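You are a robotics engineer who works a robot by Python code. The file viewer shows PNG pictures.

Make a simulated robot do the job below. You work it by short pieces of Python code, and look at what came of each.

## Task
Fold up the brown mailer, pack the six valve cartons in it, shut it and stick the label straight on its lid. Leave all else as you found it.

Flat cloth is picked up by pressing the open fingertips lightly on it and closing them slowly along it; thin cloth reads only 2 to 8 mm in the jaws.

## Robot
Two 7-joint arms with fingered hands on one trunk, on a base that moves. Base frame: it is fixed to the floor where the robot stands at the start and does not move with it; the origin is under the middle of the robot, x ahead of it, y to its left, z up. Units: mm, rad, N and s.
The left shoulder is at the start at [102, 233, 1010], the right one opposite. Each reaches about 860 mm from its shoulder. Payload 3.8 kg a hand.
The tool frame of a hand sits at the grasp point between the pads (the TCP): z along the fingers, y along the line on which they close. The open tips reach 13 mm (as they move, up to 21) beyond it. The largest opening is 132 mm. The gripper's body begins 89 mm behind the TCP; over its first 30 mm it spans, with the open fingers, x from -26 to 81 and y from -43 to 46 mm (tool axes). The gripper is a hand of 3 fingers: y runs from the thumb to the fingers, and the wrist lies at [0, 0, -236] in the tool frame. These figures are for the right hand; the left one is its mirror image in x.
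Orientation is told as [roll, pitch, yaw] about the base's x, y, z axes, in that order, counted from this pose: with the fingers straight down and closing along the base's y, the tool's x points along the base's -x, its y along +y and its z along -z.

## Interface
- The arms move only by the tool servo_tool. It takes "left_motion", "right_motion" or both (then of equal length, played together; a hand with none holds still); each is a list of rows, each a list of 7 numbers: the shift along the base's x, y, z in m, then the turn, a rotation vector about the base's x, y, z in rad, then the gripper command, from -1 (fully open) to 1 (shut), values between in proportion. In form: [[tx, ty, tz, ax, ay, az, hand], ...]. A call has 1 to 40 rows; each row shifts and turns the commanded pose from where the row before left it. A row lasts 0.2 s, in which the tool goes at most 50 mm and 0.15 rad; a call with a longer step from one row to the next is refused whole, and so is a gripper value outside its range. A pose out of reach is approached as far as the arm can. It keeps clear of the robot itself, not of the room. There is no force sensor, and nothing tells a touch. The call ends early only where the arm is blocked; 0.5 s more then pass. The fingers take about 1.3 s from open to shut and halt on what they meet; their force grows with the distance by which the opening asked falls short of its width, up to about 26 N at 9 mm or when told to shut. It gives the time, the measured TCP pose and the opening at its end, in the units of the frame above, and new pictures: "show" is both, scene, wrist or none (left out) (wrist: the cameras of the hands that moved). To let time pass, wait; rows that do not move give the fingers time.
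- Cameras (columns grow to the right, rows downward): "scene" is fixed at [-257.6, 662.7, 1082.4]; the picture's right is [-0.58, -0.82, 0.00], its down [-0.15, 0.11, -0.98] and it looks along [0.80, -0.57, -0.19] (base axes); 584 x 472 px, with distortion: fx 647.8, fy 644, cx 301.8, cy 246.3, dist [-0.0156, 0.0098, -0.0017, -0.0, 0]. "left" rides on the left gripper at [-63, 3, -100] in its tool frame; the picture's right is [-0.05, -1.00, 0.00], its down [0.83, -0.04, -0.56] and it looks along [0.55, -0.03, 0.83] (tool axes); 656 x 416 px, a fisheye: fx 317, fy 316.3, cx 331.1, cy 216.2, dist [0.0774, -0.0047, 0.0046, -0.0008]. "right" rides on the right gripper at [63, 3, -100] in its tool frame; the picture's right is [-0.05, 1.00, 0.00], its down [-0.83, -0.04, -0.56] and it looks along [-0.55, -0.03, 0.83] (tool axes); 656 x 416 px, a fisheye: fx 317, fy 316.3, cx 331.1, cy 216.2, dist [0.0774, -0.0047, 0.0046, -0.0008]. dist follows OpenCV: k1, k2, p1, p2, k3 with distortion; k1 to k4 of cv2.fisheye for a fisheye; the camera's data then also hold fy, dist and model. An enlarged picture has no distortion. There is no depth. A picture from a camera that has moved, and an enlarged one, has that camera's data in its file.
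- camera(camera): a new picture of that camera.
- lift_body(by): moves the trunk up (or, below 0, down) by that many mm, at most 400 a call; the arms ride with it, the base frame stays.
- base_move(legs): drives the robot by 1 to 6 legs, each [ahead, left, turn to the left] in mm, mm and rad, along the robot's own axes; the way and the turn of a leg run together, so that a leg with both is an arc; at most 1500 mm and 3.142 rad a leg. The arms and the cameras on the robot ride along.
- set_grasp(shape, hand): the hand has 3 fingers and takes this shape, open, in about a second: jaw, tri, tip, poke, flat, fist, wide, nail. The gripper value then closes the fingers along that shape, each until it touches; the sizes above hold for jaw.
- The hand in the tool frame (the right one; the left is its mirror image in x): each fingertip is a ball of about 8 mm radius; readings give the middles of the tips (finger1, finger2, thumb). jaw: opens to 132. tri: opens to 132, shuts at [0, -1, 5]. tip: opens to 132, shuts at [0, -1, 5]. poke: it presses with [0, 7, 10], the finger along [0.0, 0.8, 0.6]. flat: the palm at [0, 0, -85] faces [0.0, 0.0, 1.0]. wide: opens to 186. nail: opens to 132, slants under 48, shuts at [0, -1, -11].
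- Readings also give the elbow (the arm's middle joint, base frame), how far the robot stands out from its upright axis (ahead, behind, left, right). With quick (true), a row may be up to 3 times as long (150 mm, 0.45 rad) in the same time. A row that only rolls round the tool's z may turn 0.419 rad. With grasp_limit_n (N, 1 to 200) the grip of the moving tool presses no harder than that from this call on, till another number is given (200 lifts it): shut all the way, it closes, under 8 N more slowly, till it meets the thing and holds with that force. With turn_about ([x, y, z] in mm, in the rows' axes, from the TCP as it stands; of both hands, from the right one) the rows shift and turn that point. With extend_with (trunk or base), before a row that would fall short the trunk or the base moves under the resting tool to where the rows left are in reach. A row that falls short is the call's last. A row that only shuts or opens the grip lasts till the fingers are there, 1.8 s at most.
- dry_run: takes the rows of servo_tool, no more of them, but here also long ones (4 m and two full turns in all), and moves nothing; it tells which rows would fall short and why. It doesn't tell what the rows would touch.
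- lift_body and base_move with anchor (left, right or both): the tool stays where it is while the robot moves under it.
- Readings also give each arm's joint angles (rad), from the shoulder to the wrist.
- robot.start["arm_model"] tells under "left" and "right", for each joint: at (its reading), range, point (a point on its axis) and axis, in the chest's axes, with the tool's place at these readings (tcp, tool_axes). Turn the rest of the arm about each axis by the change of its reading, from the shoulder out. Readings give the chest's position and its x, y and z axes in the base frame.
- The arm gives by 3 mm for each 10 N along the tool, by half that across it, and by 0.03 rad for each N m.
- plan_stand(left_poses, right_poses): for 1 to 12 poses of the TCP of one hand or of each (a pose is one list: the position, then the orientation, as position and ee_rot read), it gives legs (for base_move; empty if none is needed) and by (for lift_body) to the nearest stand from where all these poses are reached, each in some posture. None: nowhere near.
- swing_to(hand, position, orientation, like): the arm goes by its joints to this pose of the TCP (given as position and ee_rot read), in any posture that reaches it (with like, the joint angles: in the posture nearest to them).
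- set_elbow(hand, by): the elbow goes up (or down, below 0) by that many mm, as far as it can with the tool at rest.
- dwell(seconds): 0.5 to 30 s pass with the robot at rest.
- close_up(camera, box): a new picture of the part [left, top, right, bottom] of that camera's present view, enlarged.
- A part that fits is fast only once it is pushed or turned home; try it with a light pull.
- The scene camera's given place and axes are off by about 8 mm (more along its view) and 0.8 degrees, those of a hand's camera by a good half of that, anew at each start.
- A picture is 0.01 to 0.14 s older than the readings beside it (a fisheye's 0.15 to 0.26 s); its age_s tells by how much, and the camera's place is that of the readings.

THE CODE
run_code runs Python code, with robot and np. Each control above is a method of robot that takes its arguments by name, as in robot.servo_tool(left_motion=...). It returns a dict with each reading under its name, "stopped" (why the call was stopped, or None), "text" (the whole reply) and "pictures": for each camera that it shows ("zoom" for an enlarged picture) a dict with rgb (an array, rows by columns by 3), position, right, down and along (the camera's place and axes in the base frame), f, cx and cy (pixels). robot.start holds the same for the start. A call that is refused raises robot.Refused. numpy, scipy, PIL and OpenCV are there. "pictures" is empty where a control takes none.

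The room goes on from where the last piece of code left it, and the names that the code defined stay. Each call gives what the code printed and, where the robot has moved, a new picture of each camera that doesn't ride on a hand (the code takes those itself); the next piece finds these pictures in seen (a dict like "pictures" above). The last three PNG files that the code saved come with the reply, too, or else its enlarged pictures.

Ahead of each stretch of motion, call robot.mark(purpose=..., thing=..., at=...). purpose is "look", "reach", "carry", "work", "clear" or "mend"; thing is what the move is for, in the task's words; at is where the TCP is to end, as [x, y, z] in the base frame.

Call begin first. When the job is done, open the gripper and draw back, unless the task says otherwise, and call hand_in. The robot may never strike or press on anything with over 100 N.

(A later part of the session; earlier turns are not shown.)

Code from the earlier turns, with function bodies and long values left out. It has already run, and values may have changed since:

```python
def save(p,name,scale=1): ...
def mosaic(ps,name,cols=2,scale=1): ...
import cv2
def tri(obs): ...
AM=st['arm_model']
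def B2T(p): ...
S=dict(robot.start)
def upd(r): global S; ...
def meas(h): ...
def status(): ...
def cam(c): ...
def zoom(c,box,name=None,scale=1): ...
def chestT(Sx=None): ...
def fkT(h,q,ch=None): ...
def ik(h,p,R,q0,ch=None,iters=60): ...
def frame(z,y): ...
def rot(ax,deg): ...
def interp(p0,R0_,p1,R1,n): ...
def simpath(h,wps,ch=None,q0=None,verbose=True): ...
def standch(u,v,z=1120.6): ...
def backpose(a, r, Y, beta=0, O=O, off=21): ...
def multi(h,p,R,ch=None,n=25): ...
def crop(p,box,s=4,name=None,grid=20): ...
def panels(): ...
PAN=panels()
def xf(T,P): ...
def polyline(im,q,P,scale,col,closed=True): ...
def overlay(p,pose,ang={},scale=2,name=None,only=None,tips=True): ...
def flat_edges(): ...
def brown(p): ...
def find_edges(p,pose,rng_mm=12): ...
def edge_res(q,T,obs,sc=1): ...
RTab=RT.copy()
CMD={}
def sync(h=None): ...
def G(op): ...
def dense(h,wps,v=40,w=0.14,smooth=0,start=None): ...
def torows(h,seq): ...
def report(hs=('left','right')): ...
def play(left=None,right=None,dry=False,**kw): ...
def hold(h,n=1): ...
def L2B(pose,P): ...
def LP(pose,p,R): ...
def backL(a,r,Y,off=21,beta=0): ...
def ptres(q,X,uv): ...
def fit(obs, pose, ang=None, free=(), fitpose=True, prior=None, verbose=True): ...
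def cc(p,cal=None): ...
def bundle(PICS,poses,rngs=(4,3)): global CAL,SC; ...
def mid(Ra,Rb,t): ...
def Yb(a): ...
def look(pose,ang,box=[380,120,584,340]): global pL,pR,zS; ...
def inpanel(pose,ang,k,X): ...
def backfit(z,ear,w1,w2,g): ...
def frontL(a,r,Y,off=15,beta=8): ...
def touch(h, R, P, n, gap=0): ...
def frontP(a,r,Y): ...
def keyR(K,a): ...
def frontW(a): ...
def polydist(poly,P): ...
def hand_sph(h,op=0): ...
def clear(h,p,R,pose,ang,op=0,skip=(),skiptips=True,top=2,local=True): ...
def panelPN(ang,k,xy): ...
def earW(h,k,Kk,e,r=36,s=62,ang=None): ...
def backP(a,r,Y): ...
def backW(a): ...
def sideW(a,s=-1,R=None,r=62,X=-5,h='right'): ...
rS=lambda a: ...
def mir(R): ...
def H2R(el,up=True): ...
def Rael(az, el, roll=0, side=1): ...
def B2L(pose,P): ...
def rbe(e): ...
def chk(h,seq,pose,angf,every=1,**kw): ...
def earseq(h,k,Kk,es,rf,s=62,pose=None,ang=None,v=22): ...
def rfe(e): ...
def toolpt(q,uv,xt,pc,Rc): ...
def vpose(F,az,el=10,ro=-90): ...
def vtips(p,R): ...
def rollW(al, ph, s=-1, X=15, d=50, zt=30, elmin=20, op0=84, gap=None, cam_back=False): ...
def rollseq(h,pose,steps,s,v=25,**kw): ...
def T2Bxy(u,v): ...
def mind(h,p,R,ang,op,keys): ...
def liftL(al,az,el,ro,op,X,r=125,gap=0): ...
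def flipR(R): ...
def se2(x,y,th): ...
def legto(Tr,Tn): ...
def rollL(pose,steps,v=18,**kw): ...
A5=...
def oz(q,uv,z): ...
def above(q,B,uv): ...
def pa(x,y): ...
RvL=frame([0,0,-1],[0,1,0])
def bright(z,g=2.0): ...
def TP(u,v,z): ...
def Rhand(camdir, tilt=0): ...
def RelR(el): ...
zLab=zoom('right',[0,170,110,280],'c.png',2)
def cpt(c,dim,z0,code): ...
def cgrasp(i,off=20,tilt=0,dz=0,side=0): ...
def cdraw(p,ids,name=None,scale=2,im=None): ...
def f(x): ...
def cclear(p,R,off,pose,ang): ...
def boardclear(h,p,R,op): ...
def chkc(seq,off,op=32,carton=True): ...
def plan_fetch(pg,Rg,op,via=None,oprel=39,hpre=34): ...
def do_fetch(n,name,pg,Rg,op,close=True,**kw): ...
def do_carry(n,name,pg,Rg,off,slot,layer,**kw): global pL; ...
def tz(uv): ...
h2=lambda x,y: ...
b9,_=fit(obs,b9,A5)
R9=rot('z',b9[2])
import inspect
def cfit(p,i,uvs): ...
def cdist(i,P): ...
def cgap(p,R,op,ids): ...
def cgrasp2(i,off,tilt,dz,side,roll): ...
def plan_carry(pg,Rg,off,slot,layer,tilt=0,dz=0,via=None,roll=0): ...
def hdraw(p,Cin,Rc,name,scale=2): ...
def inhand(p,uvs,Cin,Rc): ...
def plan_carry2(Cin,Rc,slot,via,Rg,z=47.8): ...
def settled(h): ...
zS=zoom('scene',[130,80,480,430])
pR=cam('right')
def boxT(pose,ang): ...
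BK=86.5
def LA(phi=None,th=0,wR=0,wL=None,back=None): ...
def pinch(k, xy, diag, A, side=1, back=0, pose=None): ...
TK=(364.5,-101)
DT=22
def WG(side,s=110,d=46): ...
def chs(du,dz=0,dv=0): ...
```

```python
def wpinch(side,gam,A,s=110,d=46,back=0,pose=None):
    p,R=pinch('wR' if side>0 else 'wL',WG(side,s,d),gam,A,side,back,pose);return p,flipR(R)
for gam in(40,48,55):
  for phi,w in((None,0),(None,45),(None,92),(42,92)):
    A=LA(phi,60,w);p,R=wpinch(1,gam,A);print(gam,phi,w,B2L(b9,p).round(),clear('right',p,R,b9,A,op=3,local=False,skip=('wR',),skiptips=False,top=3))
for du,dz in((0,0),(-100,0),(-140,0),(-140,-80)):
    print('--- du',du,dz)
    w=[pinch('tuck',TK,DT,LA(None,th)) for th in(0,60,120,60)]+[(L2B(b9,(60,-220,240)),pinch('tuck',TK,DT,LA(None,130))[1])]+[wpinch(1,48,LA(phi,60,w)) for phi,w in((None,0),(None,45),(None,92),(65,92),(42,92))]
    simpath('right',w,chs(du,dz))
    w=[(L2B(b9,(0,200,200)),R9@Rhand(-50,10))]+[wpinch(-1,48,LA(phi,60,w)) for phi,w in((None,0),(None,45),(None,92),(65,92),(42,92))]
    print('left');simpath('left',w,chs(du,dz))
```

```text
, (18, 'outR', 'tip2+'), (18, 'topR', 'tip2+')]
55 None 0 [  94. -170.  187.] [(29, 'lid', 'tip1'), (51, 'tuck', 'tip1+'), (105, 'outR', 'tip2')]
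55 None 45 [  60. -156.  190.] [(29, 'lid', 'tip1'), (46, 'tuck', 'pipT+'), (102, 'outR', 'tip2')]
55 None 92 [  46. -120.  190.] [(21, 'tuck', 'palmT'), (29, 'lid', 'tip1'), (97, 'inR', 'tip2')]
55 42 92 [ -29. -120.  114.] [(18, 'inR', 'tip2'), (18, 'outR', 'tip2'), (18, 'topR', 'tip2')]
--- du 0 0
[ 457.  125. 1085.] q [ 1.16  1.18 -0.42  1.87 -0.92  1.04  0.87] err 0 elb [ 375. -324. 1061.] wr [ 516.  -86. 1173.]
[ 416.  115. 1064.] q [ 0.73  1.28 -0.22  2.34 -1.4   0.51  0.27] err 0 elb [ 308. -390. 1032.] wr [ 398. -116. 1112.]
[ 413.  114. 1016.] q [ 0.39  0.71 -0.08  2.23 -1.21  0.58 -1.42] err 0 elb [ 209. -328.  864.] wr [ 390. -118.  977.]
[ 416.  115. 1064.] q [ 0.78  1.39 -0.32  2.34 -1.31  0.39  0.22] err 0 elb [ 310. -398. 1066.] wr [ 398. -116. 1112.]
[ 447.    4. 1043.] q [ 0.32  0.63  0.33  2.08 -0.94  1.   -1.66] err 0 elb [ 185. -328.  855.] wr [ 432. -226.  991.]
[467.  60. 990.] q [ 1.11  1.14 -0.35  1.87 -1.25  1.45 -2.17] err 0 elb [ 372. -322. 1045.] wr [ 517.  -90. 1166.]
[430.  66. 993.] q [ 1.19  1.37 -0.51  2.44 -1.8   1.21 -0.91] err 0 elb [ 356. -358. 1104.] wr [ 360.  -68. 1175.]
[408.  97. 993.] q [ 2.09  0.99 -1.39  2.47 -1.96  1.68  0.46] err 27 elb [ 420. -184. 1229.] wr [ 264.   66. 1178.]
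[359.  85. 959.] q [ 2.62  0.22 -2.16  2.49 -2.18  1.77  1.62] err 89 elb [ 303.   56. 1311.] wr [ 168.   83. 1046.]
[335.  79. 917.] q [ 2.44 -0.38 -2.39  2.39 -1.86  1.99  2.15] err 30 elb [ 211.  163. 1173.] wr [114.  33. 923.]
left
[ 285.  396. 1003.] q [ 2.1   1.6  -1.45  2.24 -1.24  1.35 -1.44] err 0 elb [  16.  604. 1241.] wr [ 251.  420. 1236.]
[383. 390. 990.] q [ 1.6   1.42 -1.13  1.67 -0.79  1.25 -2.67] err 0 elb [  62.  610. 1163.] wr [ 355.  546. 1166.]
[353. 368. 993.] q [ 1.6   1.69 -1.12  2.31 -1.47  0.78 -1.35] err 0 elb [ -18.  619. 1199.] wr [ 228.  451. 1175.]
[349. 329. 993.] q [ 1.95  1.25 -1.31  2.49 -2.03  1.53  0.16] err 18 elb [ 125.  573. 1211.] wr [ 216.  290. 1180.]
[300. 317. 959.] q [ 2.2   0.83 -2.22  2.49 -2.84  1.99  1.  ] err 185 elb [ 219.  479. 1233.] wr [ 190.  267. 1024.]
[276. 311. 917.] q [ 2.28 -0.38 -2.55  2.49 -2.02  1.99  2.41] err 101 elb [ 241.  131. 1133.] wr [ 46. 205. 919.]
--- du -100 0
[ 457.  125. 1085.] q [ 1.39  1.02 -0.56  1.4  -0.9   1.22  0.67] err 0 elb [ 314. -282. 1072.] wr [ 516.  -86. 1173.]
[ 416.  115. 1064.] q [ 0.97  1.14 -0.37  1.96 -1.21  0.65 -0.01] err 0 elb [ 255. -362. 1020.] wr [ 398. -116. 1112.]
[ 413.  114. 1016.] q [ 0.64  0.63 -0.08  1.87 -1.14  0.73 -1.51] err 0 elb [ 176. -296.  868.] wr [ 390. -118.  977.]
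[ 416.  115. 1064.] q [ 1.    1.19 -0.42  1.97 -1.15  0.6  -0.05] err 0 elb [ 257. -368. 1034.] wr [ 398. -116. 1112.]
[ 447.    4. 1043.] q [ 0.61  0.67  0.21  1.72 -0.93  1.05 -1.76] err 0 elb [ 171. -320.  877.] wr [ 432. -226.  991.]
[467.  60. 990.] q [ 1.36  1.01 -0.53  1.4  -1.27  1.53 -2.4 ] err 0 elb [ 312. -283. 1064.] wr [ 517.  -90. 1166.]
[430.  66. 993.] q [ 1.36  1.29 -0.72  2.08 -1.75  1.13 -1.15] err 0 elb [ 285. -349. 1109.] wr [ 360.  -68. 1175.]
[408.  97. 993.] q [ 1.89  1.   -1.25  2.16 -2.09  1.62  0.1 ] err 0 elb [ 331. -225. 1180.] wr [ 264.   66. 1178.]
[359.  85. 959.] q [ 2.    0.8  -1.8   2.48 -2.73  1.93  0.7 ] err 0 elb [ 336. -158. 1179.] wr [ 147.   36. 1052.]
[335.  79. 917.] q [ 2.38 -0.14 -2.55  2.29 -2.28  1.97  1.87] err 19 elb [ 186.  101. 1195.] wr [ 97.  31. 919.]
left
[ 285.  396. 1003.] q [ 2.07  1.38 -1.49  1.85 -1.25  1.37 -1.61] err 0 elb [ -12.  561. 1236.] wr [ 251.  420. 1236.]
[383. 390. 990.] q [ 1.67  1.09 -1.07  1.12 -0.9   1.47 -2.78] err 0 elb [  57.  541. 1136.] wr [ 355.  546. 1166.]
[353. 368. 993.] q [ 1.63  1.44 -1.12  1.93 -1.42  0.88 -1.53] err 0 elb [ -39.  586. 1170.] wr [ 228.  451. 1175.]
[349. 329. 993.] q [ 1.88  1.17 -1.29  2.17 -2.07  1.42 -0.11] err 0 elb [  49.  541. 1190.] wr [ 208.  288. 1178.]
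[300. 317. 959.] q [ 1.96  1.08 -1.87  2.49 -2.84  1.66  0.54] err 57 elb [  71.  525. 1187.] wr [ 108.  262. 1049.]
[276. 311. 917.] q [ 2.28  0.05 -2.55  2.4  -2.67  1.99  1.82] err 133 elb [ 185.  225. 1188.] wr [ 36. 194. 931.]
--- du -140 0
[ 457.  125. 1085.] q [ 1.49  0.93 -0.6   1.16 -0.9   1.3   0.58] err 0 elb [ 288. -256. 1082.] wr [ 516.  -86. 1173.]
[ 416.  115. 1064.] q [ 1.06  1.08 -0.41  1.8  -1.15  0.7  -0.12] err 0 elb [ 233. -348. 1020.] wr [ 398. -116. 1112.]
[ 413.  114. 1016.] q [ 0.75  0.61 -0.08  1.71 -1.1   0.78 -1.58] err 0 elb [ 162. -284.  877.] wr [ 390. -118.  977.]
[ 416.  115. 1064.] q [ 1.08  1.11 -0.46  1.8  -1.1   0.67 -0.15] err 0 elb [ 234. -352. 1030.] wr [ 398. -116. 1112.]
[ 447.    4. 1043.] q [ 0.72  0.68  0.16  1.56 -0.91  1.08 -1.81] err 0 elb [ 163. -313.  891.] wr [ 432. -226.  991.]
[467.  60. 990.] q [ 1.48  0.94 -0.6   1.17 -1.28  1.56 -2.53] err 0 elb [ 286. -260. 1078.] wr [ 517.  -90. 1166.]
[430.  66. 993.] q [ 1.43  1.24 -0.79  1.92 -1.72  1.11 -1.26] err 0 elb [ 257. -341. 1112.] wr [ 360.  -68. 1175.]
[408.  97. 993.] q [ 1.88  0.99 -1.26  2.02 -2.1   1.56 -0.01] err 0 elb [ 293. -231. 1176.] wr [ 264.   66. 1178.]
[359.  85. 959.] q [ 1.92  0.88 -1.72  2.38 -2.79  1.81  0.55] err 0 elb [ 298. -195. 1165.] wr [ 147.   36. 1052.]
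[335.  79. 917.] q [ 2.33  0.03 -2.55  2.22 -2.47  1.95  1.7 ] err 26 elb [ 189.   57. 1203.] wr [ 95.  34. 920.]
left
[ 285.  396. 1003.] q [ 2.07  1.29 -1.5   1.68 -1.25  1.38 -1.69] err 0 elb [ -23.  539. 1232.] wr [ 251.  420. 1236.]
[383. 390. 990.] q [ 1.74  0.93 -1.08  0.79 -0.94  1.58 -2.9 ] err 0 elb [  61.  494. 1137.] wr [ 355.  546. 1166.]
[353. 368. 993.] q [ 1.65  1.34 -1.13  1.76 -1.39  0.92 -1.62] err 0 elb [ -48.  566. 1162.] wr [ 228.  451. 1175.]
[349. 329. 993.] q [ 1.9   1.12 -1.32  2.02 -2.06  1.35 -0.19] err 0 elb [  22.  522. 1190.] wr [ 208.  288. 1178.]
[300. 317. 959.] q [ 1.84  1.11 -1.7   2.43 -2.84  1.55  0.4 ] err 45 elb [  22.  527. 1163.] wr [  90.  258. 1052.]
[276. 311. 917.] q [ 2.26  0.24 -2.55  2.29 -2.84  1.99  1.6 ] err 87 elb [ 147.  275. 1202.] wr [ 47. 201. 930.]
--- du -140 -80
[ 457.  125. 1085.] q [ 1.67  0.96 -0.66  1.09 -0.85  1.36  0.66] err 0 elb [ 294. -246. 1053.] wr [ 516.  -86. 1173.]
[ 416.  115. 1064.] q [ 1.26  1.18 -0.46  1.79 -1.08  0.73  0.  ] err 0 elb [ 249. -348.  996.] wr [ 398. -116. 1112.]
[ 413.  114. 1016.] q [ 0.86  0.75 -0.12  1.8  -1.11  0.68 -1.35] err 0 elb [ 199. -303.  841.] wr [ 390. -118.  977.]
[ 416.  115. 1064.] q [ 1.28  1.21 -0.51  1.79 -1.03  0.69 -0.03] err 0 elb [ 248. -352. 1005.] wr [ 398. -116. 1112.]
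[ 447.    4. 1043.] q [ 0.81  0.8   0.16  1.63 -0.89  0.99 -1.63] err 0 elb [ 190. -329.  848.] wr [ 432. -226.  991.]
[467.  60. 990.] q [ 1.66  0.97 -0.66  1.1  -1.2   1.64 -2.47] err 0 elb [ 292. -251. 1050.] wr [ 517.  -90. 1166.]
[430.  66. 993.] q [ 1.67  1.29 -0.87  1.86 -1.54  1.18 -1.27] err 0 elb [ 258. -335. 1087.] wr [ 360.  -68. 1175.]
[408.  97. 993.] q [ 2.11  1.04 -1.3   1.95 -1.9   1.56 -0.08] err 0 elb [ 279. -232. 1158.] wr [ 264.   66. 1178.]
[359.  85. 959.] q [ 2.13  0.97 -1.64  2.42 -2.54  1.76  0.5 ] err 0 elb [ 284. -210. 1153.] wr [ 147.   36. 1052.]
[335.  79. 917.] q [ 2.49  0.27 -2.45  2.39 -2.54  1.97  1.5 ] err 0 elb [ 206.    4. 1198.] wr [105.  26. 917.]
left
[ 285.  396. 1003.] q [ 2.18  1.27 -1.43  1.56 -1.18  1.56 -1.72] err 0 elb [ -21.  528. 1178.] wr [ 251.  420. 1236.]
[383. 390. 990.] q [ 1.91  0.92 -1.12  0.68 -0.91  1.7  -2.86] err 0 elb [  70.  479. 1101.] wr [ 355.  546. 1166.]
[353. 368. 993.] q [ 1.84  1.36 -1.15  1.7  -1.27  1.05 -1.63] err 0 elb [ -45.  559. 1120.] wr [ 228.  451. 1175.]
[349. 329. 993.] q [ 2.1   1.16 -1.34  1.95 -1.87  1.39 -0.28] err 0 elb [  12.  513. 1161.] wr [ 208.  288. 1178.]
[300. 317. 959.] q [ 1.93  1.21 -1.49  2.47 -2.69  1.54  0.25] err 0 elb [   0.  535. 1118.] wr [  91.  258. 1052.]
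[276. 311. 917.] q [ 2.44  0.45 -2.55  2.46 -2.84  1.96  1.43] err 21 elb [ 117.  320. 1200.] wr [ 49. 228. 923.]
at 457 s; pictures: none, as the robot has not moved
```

```python
def RW(side,az,el):
    a,e=np.radians(az),np.radians(el)
    return R9@frame([np.sin(a)*np.cos(e),side*np.cos(a)*np.cos(e),-np.sin(e)],[-np.cos(a),side*np.sin(a),0])
def yT(op): return np.interp(op,[0,3,40,109,132],[-1,-10,-29,-64,-75])
def yF(op): return np.interp(op,[0,3,40,109,132],[2,9,28,63,74])
def wpose(side,A,az,el,op=None,s=112,d=48,gap=0):
    T=boxT(b9,A)['wR' if side>0 else 'wL'];R=RW(side,az,el);x,y=WG(side,s,d)
    if op is None: return xf(T,np.array([x,y,-1.5]))-R[:,2]*3.5,R
    return xf(T,np.array([x,y,-11.0-gap]))-R@np.array([0,yT(op),3.5]),R
def wingplan(side,tk=60,phie=42,EL=(26,18),AZ=(8,38,38),OP=56,wmax=96,**kw):
    P=[];ph0=180-BK
    for w in np.linspace(0,55,7):
        A=LA(None,tk,w);P.append((*wpose(side,A,np.interp(w,[0,55],AZ[:2]),EL[0],**kw),1.0,A))
    for w,op in zip((57,60,64,70,78,85,91,wmax),(10,24,38,50,OP,OP,OP,OP)):
        A=LA(None,tk,w);P.append((*wpose(side,A,AZ[1],EL[0],op,**kw),G(op),A))
    for ph in np.linspace(ph0,phie,11)[1:]:
        f=(ph0-ph)/(ph0-phie);A=LA(ph,tk,wmax,back=BK+1.5*min(1,3*f));P.append((*wpose(side,A,AZ[1]+(AZ[2]-AZ[1])*f,EL[0]+(EL[1]-EL[0])*f,OP,**kw),G(OP),A))
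    return P
PR=wingplan(1);PL=wingplan(-1)
for i,(p,R,g,A) in enumerate(PR):
    if i%3==0: print(i,B2L(b9,p).round(),round(A['wR']),round(A['lid']),clear('right',p,R,b9,A,op=max(3,(1-g)*66),local=False,skiptips=('wR',),top=3))
for du in(-110,-150):
    print('--',du)
    q=simpath('right',[pinch('tuck',TK,DT,LA(None,th)) for th in(0,60,120,60)],chs(du),verbose=False)
    simpath('right',[PR[i][:2] for i in(0,6,14,19,24)],chs(du),q)
    simpath('left',[(L2B(b9,(0,200,200)),R9@Rhand(50,10))]+[PL[i][:2] for i in(0,6,14,19,24)],chs(du))
```

```text
0 [  94. -173.  188.] 0 0 [(12, 'wR', 'dipT'), (34, 'lid', 'tip2'), (51, 'tuck', 'tip2')]
3 [  71. -167.  189.] 28 0 [(13, 'wR', 'dip1'), (36, 'lid', 'tip2'), (52, 'tuck', 'tip2')]
6 [  53. -152.  190.] 55 0 [(9, 'wR', 'dip1'), (37, 'lid', 'tipT'), (50, 'tuck', 'tip2')]
9 [  31. -136.  190.] 64 0 [(16, 'wR', 'dipT'), (39, 'lid', 'tipT'), (60, 'tuck', 'tipT')]
12 [  16. -115.  191.] 85 0 [(18, 'wR', 'dipT'), (39, 'lid', 'tipT'), (58, 'tuck', 'tipT')]
15 [   3. -106.  186.] 96 5 [(19, 'wR', 'dipT'), (39, 'lid', 'tipT'), (56, 'tuck', 'tipT+')]
18 [ -26. -106.  169.] 96 19 [(19, 'wR', 'dipT'), (39, 'lid', 'tipT'), (55, 'tuck', 'tipT+')]
21 [ -47. -106.  144.] 96 35 [(19, 'wR', 'dipT'), (39, 'lid', 'tipT'), (39, 'tuck', 'dip2+')]
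24 [ -62. -106.  114.] 96 50 [(19, 'tuck', 'dip2+'), (19, 'wR', 'dipT'), (20, 'front', 'tip1')]
-- -110
[467.  58. 991.] q [ 1.19  1.21 -0.66  1.52 -0.83  1.01  0.48] err 0 elb [ 269. -352. 1065.] wr [ 491. -153. 1095.]
[423.  68. 993.] q [ 1.26  1.51 -0.95  2.18 -1.99  0.37  2.01] err 0 elb [ 233. -404. 1133.] wr [ 337. -126. 1097.]
[374. 103. 994.] q [ 1.07  1.32 -0.68  2.32 -2.24  0.66  2.19] err 0 elb [ 244. -386. 1072.] wr [ 288.  -91. 1098.]
[328.  91. 964.] q [ 0.69  1.13 -0.41  2.46 -2.41  0.75  2.09] err 0 elb [ 196. -396.  980.] wr [ 240. -109. 1053.]
[300.  84. 918.] q [ 0.37  0.86 -0.3   2.47 -2.46  0.72  1.76] err 0 elb [ 111. -387.  893.] wr [ 210. -122.  991.]
[ 285.  396. 1003.] q [ 2.2   1.22 -1.61  1.82 -1.38  1.51  0.26] err 0 elb [  21.  528. 1257.] wr [ 267.  359. 1236.]
[382. 392. 991.] q [ 1.56  1.22 -1.2   1.21 -0.41  1.16  0.09] err 0 elb [   5.  565. 1124.] wr [ 302.  589. 1095.]
[348. 362. 993.] q [ 1.63  1.58 -1.42  1.99 -0.69  0.25  0.69] err 0 elb [ -90.  592. 1179.] wr [ 180.  492. 1097.]
[322. 308. 994.] q [ 2.09  1.56 -1.96  2.18 -0.97  0.    1.04] err 0 elb [ -77.  579. 1226.] wr [ 154.  438. 1098.]
[275. 296. 964.] q [ 1.87  1.63 -1.89  2.33 -0.99 -0.16  0.9 ] err 0 elb [-103.  589. 1201.] wr [ 102.  430. 1053.]
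[248. 289. 918.] q [ 1.48  1.61 -1.7   2.35 -1.24 -0.31  0.95] err 0 elb [-110.  597. 1158.] wr [ 70. 427. 991.]
-- -150
[467.  58. 991.] q [ 1.31  1.13 -0.75  1.31 -0.81  1.08  0.41] err 0 elb [ 250. -329. 1069.] wr [ 491. -153. 1095.]
[423.  68. 993.] q [ 1.46  1.47 -1.17  2.03 -1.8   0.29  1.83] err 0 elb [ 212. -393. 1147.] wr [ 337. -126. 1097.]
[374. 103. 994.] q [ 1.26  1.35 -0.89  2.18 -2.17  0.53  2.16] err 0 elb [ 221. -383. 1100.] wr [ 288.  -91. 1098.]
[328.  91. 964.] q [ 0.84  1.21 -0.56  2.33 -2.38  0.62  2.13] err 0 elb [ 183. -401. 1015.] wr [ 240. -109. 1053.]
[300.  84. 918.] q [ 0.51  0.95 -0.38  2.35 -2.44  0.63  1.84] err 0 elb [ 114. -396.  921.] wr [ 210. -122.  991.]
[ 285.  396. 1003.] q [ 2.17  1.14 -1.6   1.64 -1.39  1.52  0.16] err 0 elb [   6.  504. 1250.] wr [ 267.  359. 1236.]
[382. 392. 991.] q [ 1.61  1.07 -1.2   0.92 -0.45  1.29  0.06] err 0 elb [  10.  528. 1115.] wr [ 302.  589. 1095.]
[348. 362. 993.] q [ 1.62  1.47 -1.38  1.82 -0.67  0.32  0.66] err 0 elb [ -98.  577. 1166.] wr [ 180.  492. 1097.]
[322. 308. 994.] q [ 1.89  1.49 -1.7   2.03 -0.92  0.11  0.99] err 0 elb [ -94.  570. 1201.] wr [ 154.  438. 1098.]
[275. 296. 964.] q [ 1.69  1.56 -1.64  2.2  -0.97 -0.06  0.91] err 0 elb [-123.  581. 1179.] wr [ 102.  430. 1053.]
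[248. 289. 918.] q [ 1.25  1.53 -1.35  2.22 -1.22 -0.16  0.96] err 0 elb [-142.  588. 1125.] wr [ 70. 427. 991.]
at 457 s; pictures: none, as the robot has not moved
```

```python
def tpose(A,lean,op=124,a=38,Y=-15,gap=0):
    T=boxT(b9,A)['tuck'];R=R9@rot('y',-lean)@RelR(90)
    return xf(T,np.array([318.5+a,Y,-10.5-gap]))-R@np.array([0,yF(op),4.8]),R
def tuckplan(phi0=42,th0=58,thm=108,phie=18,op=124,**kw):
    P=[]
    for th in np.linspace(th0,thm,8):
        f=(th-th0)/(thm-th0);A=LA(phi0-2*f,th,90,back=87.5);P.append((*tpose(A,-16+14*f,op,**kw),G(op),A))
    for ph in np.linspace(phi0-2,phie,7)[1:]:
        f=(phi0-2-ph)/(phi0-2-phie);A=LA(ph,thm,90,back=87.5);P.append((*tpose(A,-2+14*f,op,**kw),G(op),A))
    return P
PT=tuckplan()
Rblk=R9@rot('x',-32)@rot('y',-12)@RvL;print(Rblk[:,2]@R9)
pblk=L2B(b9,(106,10,56))
def hh(pl,Rl,opl,pr,Rr,opr):
    a,_=hand_sph('left',opl);b,_=hand_sph('right',opr);A_=a[:,:3]@Rl.T+pl;B_=b[:,:3]@Rr.T+pr
    return round(float((np.linalg.norm(A_[:,None]-B_[None],axis=2)-a[:,3][:,None]-b[:,3][None]).min()))
for i,(p,R,g,A) in enumerate(PT):
    if i%2==1 or i==0: print(i,B2L(b9,p).round(),round(A['tuck']),round(180-A['back']-A['lid']),clear('right',p,R,b9,A,op=124,local=False,skiptips=('tuck',),top=3),'hh',hh(pblk,Rblk,3,p,R,124),'tip',B2L(b9,xf(boxT(b9,A)['tuck'],np.array([387.5,0,-3.]))).round())
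print(clear('left',pblk,Rblk,b9,PT[0][3],op=3,local=False,skiptips=False,top=4),boardclear('left',pblk,Rblk,3))
ch=chs(-140,0,50)
q=simpath('right',[pinch('tuck',TK,DT,LA(None,th)) for th in(0,60,120,60)],ch)
simpath('right',[PR[i][:2] for i in(0,6,14,24)]+[PT[i][:2] for i in(0,7,13)],ch,q)
print('left');_=simpath('left',[(L2B(b9,(0,200,200)),R9@Rhand(50,10))]+[PL[i][:2] for i in(0,6,14,19,24)]+[(L2B(b9,(60,190,150)),mid(PL[-1][1],Rblk,.6)),(pblk,Rblk)],ch)
```

```text
[ 0.208 -0.518 -0.83 ]
0 [ -3. -15. 165.] 58 42 [(17, 'tuck', 'dip1'), (26, 'lid', 'tipT'), (61, 'back', 'tipT')] hh 22 tip [-100.   -0.  164.]
1 [ -3. -15. 162.] 65 42 [(16, 'tuck', 'dip1'), (25, 'lid', 'dip1'), (60, 'back', 'tipT')] hh 21 tip [-98.   0. 155.]
3 [ -0. -15. 156.] 79 41 [(13, 'tuck', 'dip1'), (20, 'lid', 'dip1+'), (58, 'back', 'tipT')] hh 17 tip [-90.   0. 138.]
5 [  5. -15. 151.] 94 41 [(9, 'tuck', 'dip1'), (13, 'lid', 'dip1+'), (57, 'back', 'tipT')] hh 14 tip [-78.   0. 124.]
7 [ 11. -15. 148.] 108 40 [(5, 'tuck', 'dip1'), (7, 'lid', 'dip1+'), (58, 'back', 'tipT')] hh 11 tip [-64.  -0. 114.]
9 [  3. -15. 134.] 108 33 [(5, 'lid', 'dip1+'), (5, 'tuck', 'dip2'), (46, 'front', 'tip1')] hh 12 tip [-68.  -0.  94.]
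11 [ -4. -15. 120.] 108 25 [(3, 'tuck', 'dip2+'), (4, 'lid', 'dip1+'), (26, 'front', 'tip1')] hh 14 tip [-69.   0.  75.]
13 [ -8. -15. 105.] 108 18 [(2, 'lid', 'dip1+'), (2, 'tuck', 'dip2+'), (6, 'front', 'tip1')] hh 17 tip [-68.  -0.  55.]
[(-10, 'back', 'pip2'), (-7, 'lid', 'pip2+'), (30, 'wL', 'palmF'), (40, 'base', 'tip2')] (47, 'tip1')
[ 457.  125. 1085.] q [ 1.47  1.01 -0.59  1.12 -0.84  1.38  0.51] err 0 elb [ 269. -232. 1088.] wr [ 516.  -86. 1173.]
[ 416.  115. 1064.] q [ 0.97  1.15 -0.32  1.76 -0.99  0.78 -0.27] err 0 elb [ 204. -326. 1025.] wr [ 398. -116. 1112.]
[ 413.  114. 1016.] q [ 0.7   0.65  0.01  1.68 -1.02  0.89 -1.62] err 0 elb [ 143. -257.  881.] wr [ 390. -118.  977.]
[ 416.  115. 1064.] q [ 0.98  1.17 -0.35  1.76 -0.97  0.76 -0.28] err 0 elb [ 204. -328. 1030.] wr [ 398. -116. 1112.]
[467.  58. 991.] q [ 1.24  1.2  -0.68  1.29 -0.76  1.16  0.34] err 0 elb [ 233. -304. 1071.] wr [ 491. -153. 1095.]
[423.  68. 993.] q [ 1.31  1.6  -1.05  2.04 -1.35  0.26  1.36] err 0 elb [ 179. -373. 1154.] wr [ 337. -126. 1097.]
[374. 103. 994.] q [ 1.26  1.55 -0.97  2.21 -2.02  0.34  2.05] err 0 elb [ 185. -369. 1141.] wr [ 288.  -91. 1098.]
[300.  84. 918.] q [ 0.43  1.27 -0.4   2.37 -2.48  0.35  2.03] err 0 elb [ 108. -402. 1004.] wr [ 210. -122.  991.]
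[335. 187. 968.] q [ 2.04  0.67 -1.42  1.17 -1.13  1.71  1.02] err 0 elb [ 277.  -71. 1192.] wr [ 398.  203. 1196.]
[348. 190. 951.] q [ 2.08  0.75 -1.51  1.41 -1.28  1.49  1.15] err 0 elb [ 278.  -96. 1208.] wr [ 356.  192. 1187.]
[330. 186. 908.] q [ 2.07  0.82 -1.59  1.76 -1.59  1.3   1.47] err 0 elb [ 280. -118. 1207.] wr [ 283.  173. 1140.]
left
[ 285.  396. 1003.] q [ 2.22  1.05 -1.63  1.66 -1.36  1.5   0.28] err 0 elb [  25.  532. 1259.] wr [ 267.  359. 1236.]
[382. 392. 991.] q [ 1.59  1.08 -1.16  1.12 -0.5   1.13  0.16] err 0 elb [   3.  581. 1112.] wr [ 302.  589. 1095.]
[348. 362. 993.] q [ 1.82  1.42 -1.6   1.92 -0.89  0.16  0.95] err 0 elb [ -76.  617. 1188.] wr [ 180.  492. 1097.]
[322. 308. 994.] q [ 2.26  1.33 -2.14  2.1  -0.83 -0.14  1.03] err 0 elb [ -52.  587. 1255.] wr [ 154.  438. 1098.]
[275. 296. 964.] q [ 2.06  1.41 -2.06  2.26 -0.74 -0.3   0.77] err 0 elb [ -72.  608. 1219.] wr [ 102.  430. 1053.]
[248. 289. 918.] q [ 1.69  1.41 -1.85  2.3  -0.89 -0.41  0.7 ] err 0 elb [ -82.  623. 1156.] wr [ 70. 427. 991.]
[345. 401. 953.] q [ 1.29  1.13 -0.73  1.47 -1.09  1.08 -0.38] err 0 elb [ -46.  604. 1065.] wr [ 248.  561. 1098.]
[434. 238. 859.] q [ 1.62  0.63 -1.12  1.2  -1.54  1.01 -0.77] err 0 elb [  90.  479. 1065.] wr [ 357.  344. 1055.]
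at 457 s; pictures: none, as the robot has not moved
```

```python
A0=LA()
p,R,g=CMD['left'];pw,Rw=wpose(-1,A0,8,26);preL=pw-Rw[:,2]*44
sl=[(p,R,G(38))]*2
sl+=dense('left',[(p+[0,0,14],R,G(38),14),(p+[0,0,44],R,G(38),30)],start=sl[-1])
sl+=dense('left',[(L2B(b9,(-14,95,135)),mid(R,Rw,.15),G(44)),(L2B(b9,(-12,175,175)),mid(R,Rw,.5),G(44)),(L2B(b9,(35,232,205)),mid(R,Rw,.85),G(44)),(preL-Rw[:,2]*12,Rw,G(44)),(preL,Rw,G(44))],v=40,w=.147,smooth=2,start=sl[-1])
pt,Rt=pinch('tuck',TK,DT,A0,back=45);p,R,g=CMD['right']
sr=dense('right',[(L2B(b9,(15,-222,240)),mid(R,Rt,.5),G(44)),(L2B(b9,(80,-195,305)),Rt,G(44)),(pt,Rt,G(44))],v=24,w=.1,smooth=3)
sr=[CMD['right']]*(len(sl)-len(sr))+sr if len(sl)>len(sr) else sr
for h,s in(('left',sl),('right',sr)):
    print(h,len(s),sorted(clear(h,p,R,b9,A0,op=(1-g)*66,local=False,skiptips=False,top=1)[0] for p,R,g in s[4:])[:3],min(boardclear(h,p,R,44) for p,R,g in s))
r=play(left=sl,right=sr,dry=True)
if 'every row' in r['text']:
    robot.mark(purpose='reach',thing='tuck flap and side wings of the mailer lid',at=pt.round().tolist())
    r=play(left=sl,right=sr)
    look(b9,A0,[130,80,480,430])
```

```text
left 21 [(22, 'lid', 'cam'), (23, 'lid', 'cam'), (23, 'lid', 'cam')] (95, 'pipT')
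right 21 [(33, 'tuck', 'tipT'), (42, 'tuck', 'tipT'), (51, 'wR', 'tipT')] (127, 'dipT+')
21 rows; dry: every row is in reach
left fingertips at the last pose, as now bent (base frame): [[347.0, 424.0, 997.0], [351.0, 414.0, 1018.0], [389.0, 436.0, 1008.0]]
right fingertips at the last pose, as now bent (base frame): [[438.0, 77.0, 1090.0], [437.0, 86.0, 1113.0], [497.0, 96.0, 1098.0]]
left [ 365.9  429.7 1010. ] meas-cmd [-1.3  0.7 -0.3] rot [ 0.1 -0.1 -0.4] open 41.7 q [ 1.9   1.64 -1.79  1.69 -0.1   1.03 -0.15] elb [   4.  612. 1209.]
right [ 467.    84.8 1101.8] meas-cmd [-1.  -0.3  0.2] rot [ 0.1 -0.2 -0.3] open 43.8 q [ 1.12  1.27 -0.34  1.84 -0.81  1.11  0.8 ] elb [ 361. -349. 1078.]
t 463.3 stopped: None
at 463 s; pictures: scene, a.png, b.png
```

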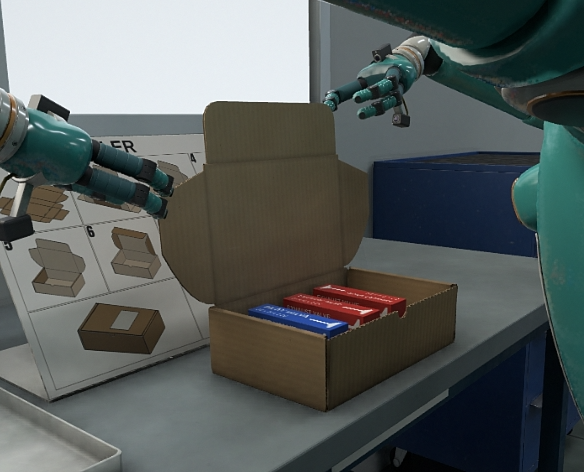

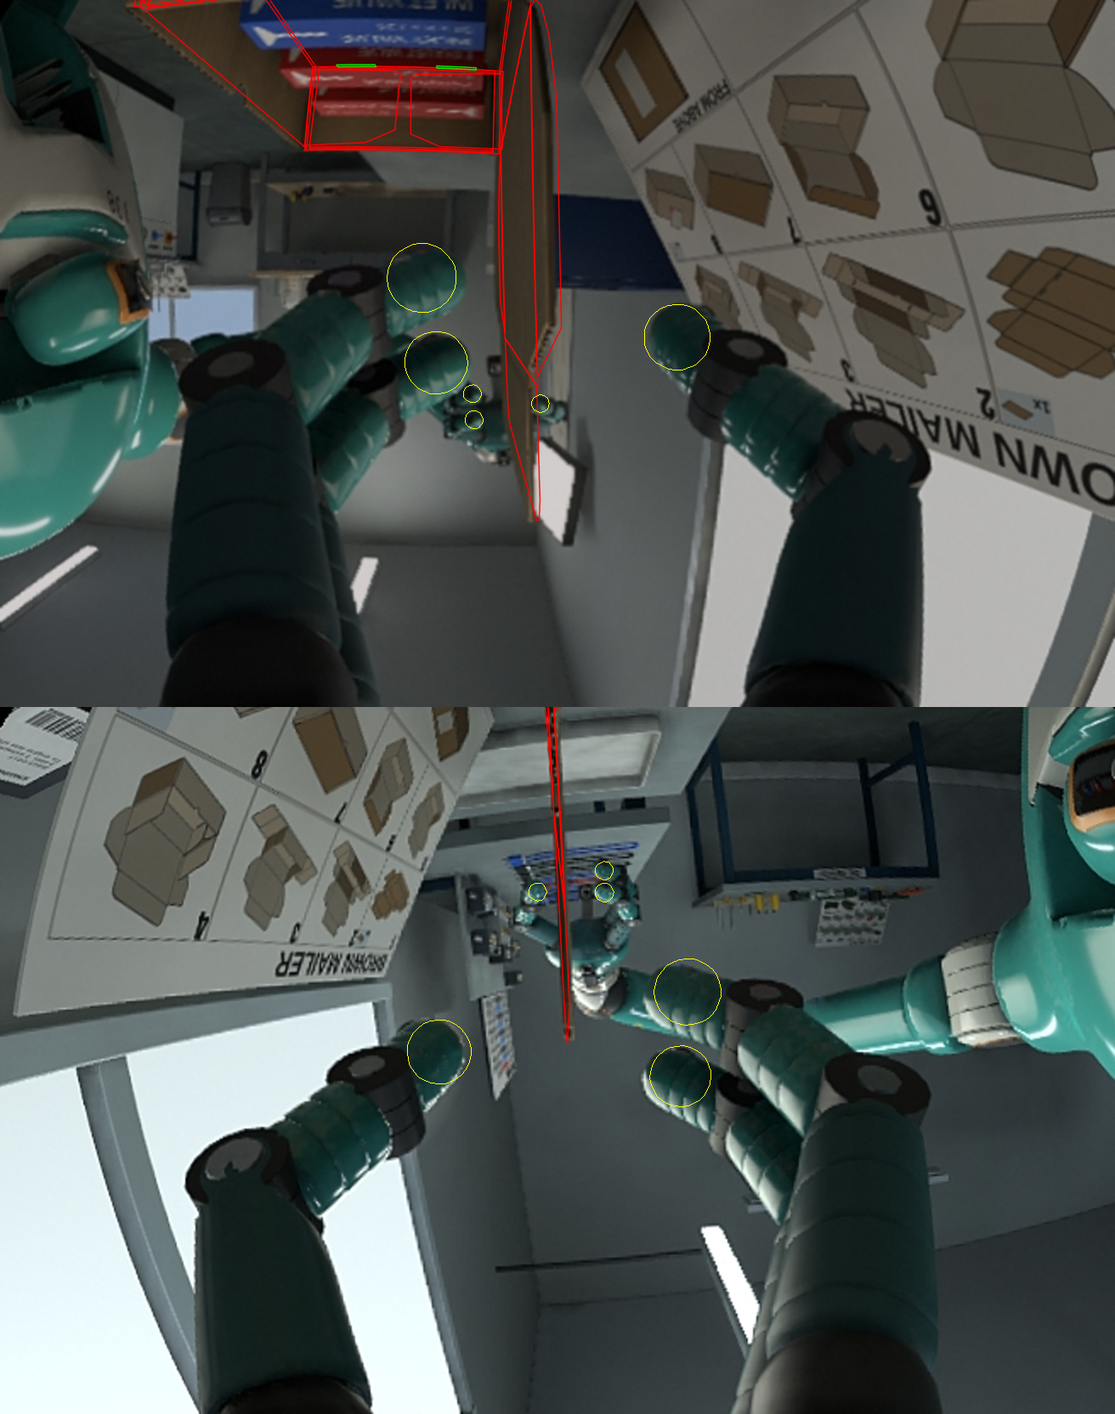

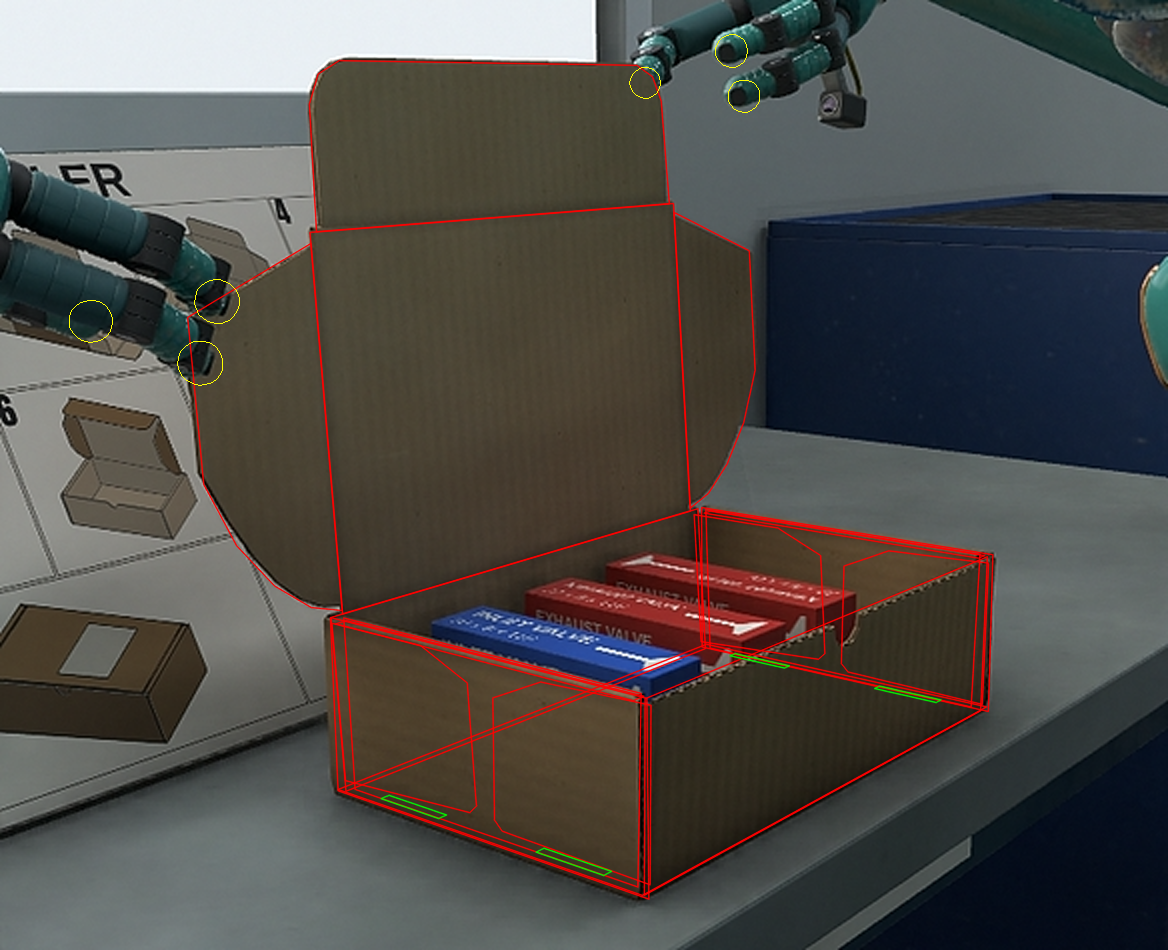

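```python
zLab2=zoom('right',[0,0,110,80]);zBd=zoom('left',[330,0,480,130])
mosaic([zLab['rgb'],zLab2['rgb']],'a.png',1,1.4);save(zBd,'b.png',1.6)
print(zLab['rgb'].shape,zLab2['rgb'].shape,B2L(b9,zLab['position']).round(),B2L(b9,zLab2['position']).round())
```

```text
(656, 656, 3) (656, 656, 3) [   2. -324.  218.] [  96. -265.  279.]
at 463 s; pictures: a.png, b.png
```

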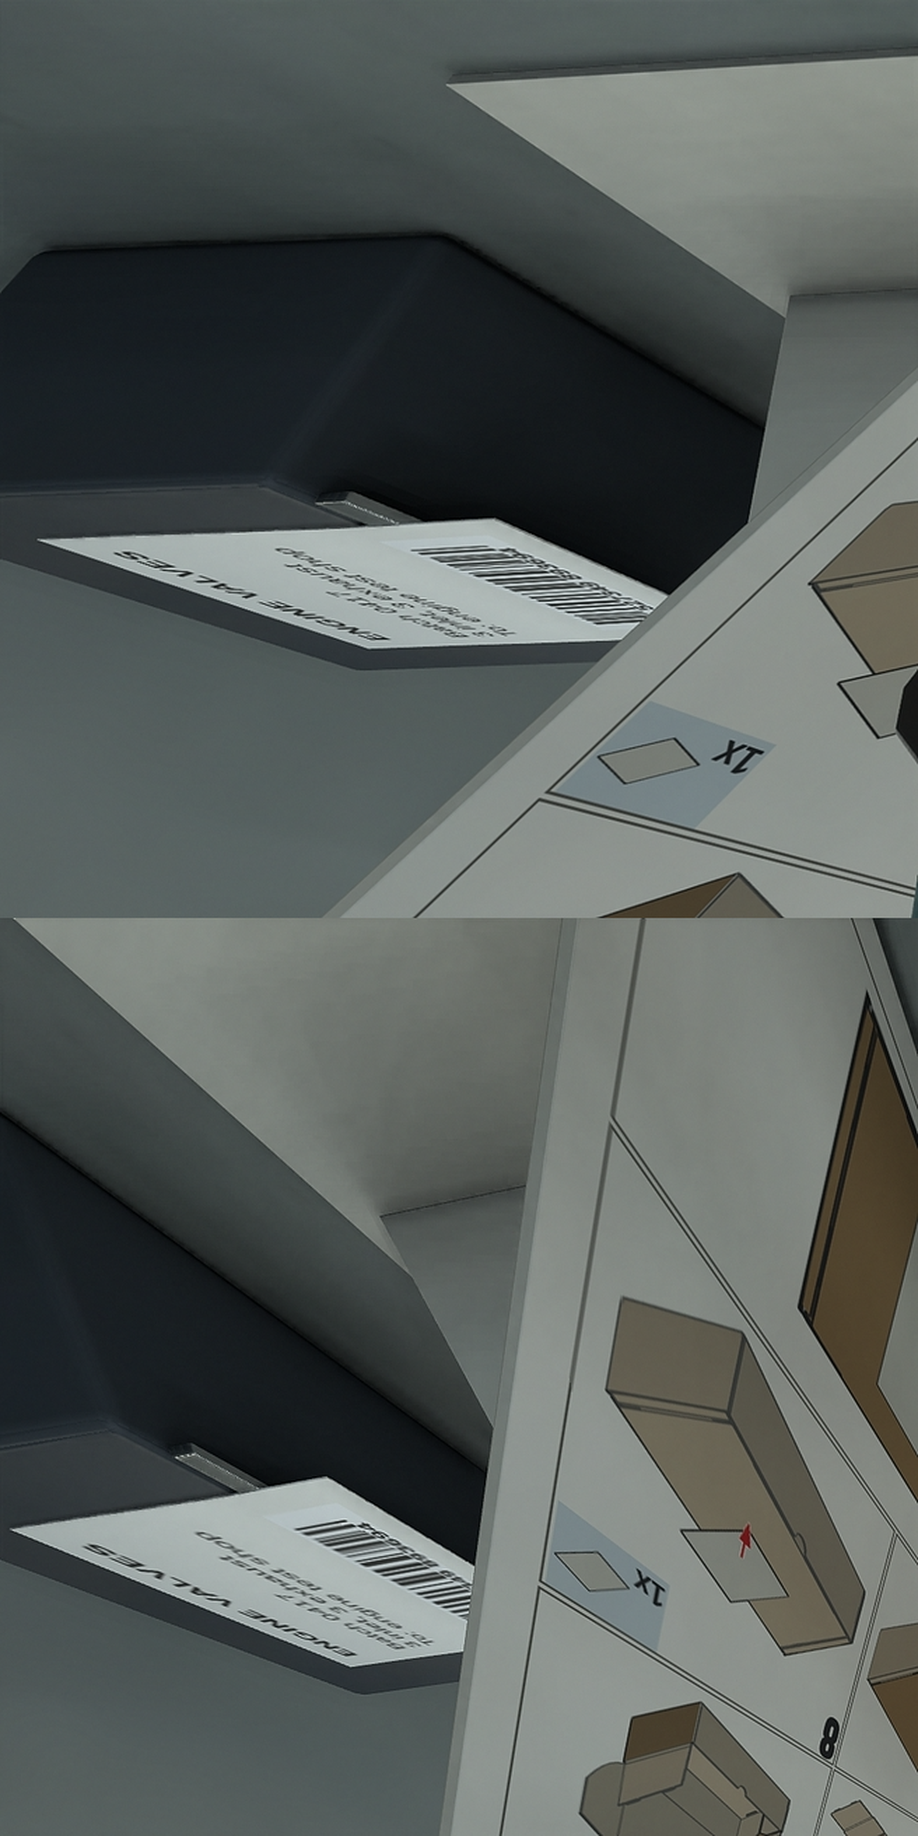

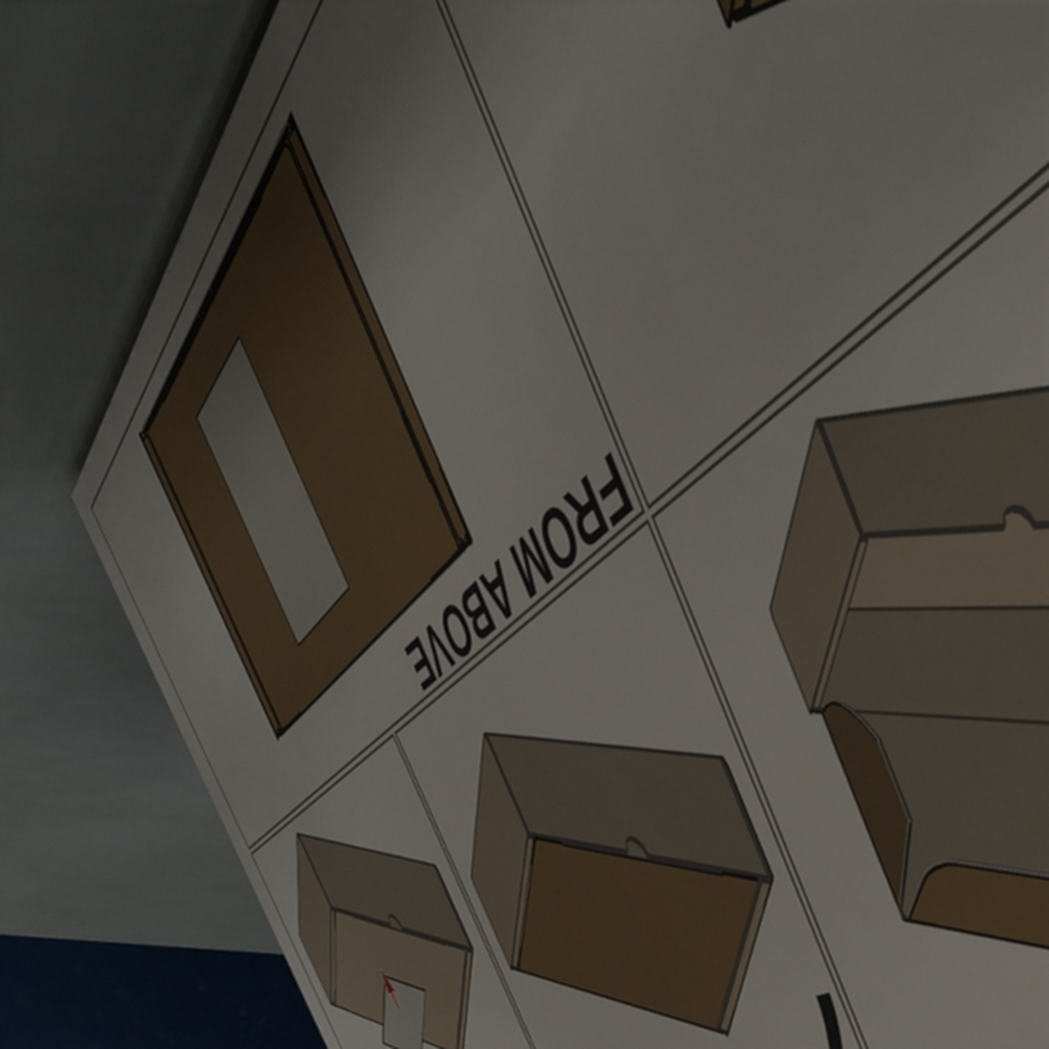

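```python
H=cv2.getPerspectiveTransform(np.float32([[291,116],[143,434],[278,738],[470,543]]),np.float32([[-84,133],[-84,-133],[84,-133],[84,133]]))
print(cv2.perspectiveTransform(np.float32([[[239,338],[197,417],[301,645],[349,588]]]),H).round(1))
u1=lambda x,y:np.array([x,y])/1.4;u2=lambda x,y:np.array([x,y-918])/1.4
for n,a,b in(('lab far-right',(38,540),(11,1529)),('lab near-right',(495,519),(327,1477)),('lab far-left',(396,648),(358,1667)),('disp top near-right',(272,484),(112,1425)),('disp top far-left',(357,670),(362,1694)),('bar right',(315,501),(174,1456))):
    o=tri([(cc(zLab),u1(*a)),(cc(zLab2),u2(*b))]);P=o[0] if isinstance(o,tuple) else o;print(n,(P@RTab).round(1),o[1:] if isinstance(o,tuple) else '')
```

```text
[[[-58.2  16.5]
  [-58.7 -60.4]
  [ 59.  -56. ]
  [ 58.3  18.4]]]
lab far-right [855.   45.5 876.3] ([4.585626089834075, 4.531156083621403],)
lab near-right [742.7  48.1 875.3] ([4.002911460705609, 4.197175432007366],)
lab far-left [859.6 127.1 872.8] ([7.79460097973503, 6.312657498996384],)
disp top near-right [775.3  27.3 874.6] ([6.309432298840587, 7.165917607560371],)
disp top far-left [879.8 137.9 875.5] ([1.896250982781155, 1.455615030442826],)
bar right [774.3  36.1 874.8] ([3.6096270367273187, 3.8997414201003413],)
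at 463 s; pictures: none, as the robot has not moved
```

```python
x,y,hd=S['robot x, y, heading'];d=R9@np.array([-140,40,0.]);leg=legto(se2(x,y,hd),se2(x+d[0],y+d[1],hd));print(leg)
robot.mark(purpose='reach',thing='tuck flap and side wings of the mailer lid',at=pt.round().tolist())
r=upd(robot.base_move(legs=[leg],anchor='both'));print(r['text'][:300]);report();sync();CMD['left']=(*CMD['left'][:2],G(44));CMD['right']=(*CMD['right'][:2],G(44))
print(S['robot x, y, heading'],B2L(b9,np.array(S['chest position'])).round())
look(b9,A0,[130,80,480,430])
```

```text
[-136.8327026721412, 49.76757457860893, 1.1026662748460519e-17]
t: 466.8
left_position: [365.3, 430.7, 1009.4]
left_ee_rot: [-0.008, 1.116, 1.948]
left_opening: 41.7
left_shape: jaw
left_fingertips: [[-11.8, 30.3, 5.6], [12.2, 28.9, 6.6], [0.5, -30.5, 4.1]]
left_joint angles: [1.897, 1.171, -1.747, 1.056, -0.037, 1.203, -0.11]
left_elbow: [-0.7, 571.4, 1183.4]
r
left [ 365.3  430.7 1009.4] meas-cmd [-1.9  1.7 -0.9] rot [ 0.1 -0.2 -0.3] open 41.7 q [ 1.9   1.17 -1.75  1.06 -0.04  1.2  -0.11] elb [  -1.  571. 1183.]
right [ 465.8   87.  1102.1] meas-cmd [-2.2  1.9  0.5] rot [-0.1 -0.2 -0.3] open 43.8 q [ 1.47  1.02 -0.5   1.07 -0.87  1.48  0.52] elb [ 268. -245. 1091.]
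t 466.8 stopped: None
[-171.9, 62.2, 0.321] [-502.   -8.  319.]
at 467 s; pictures: scene, a.png, b.png
```

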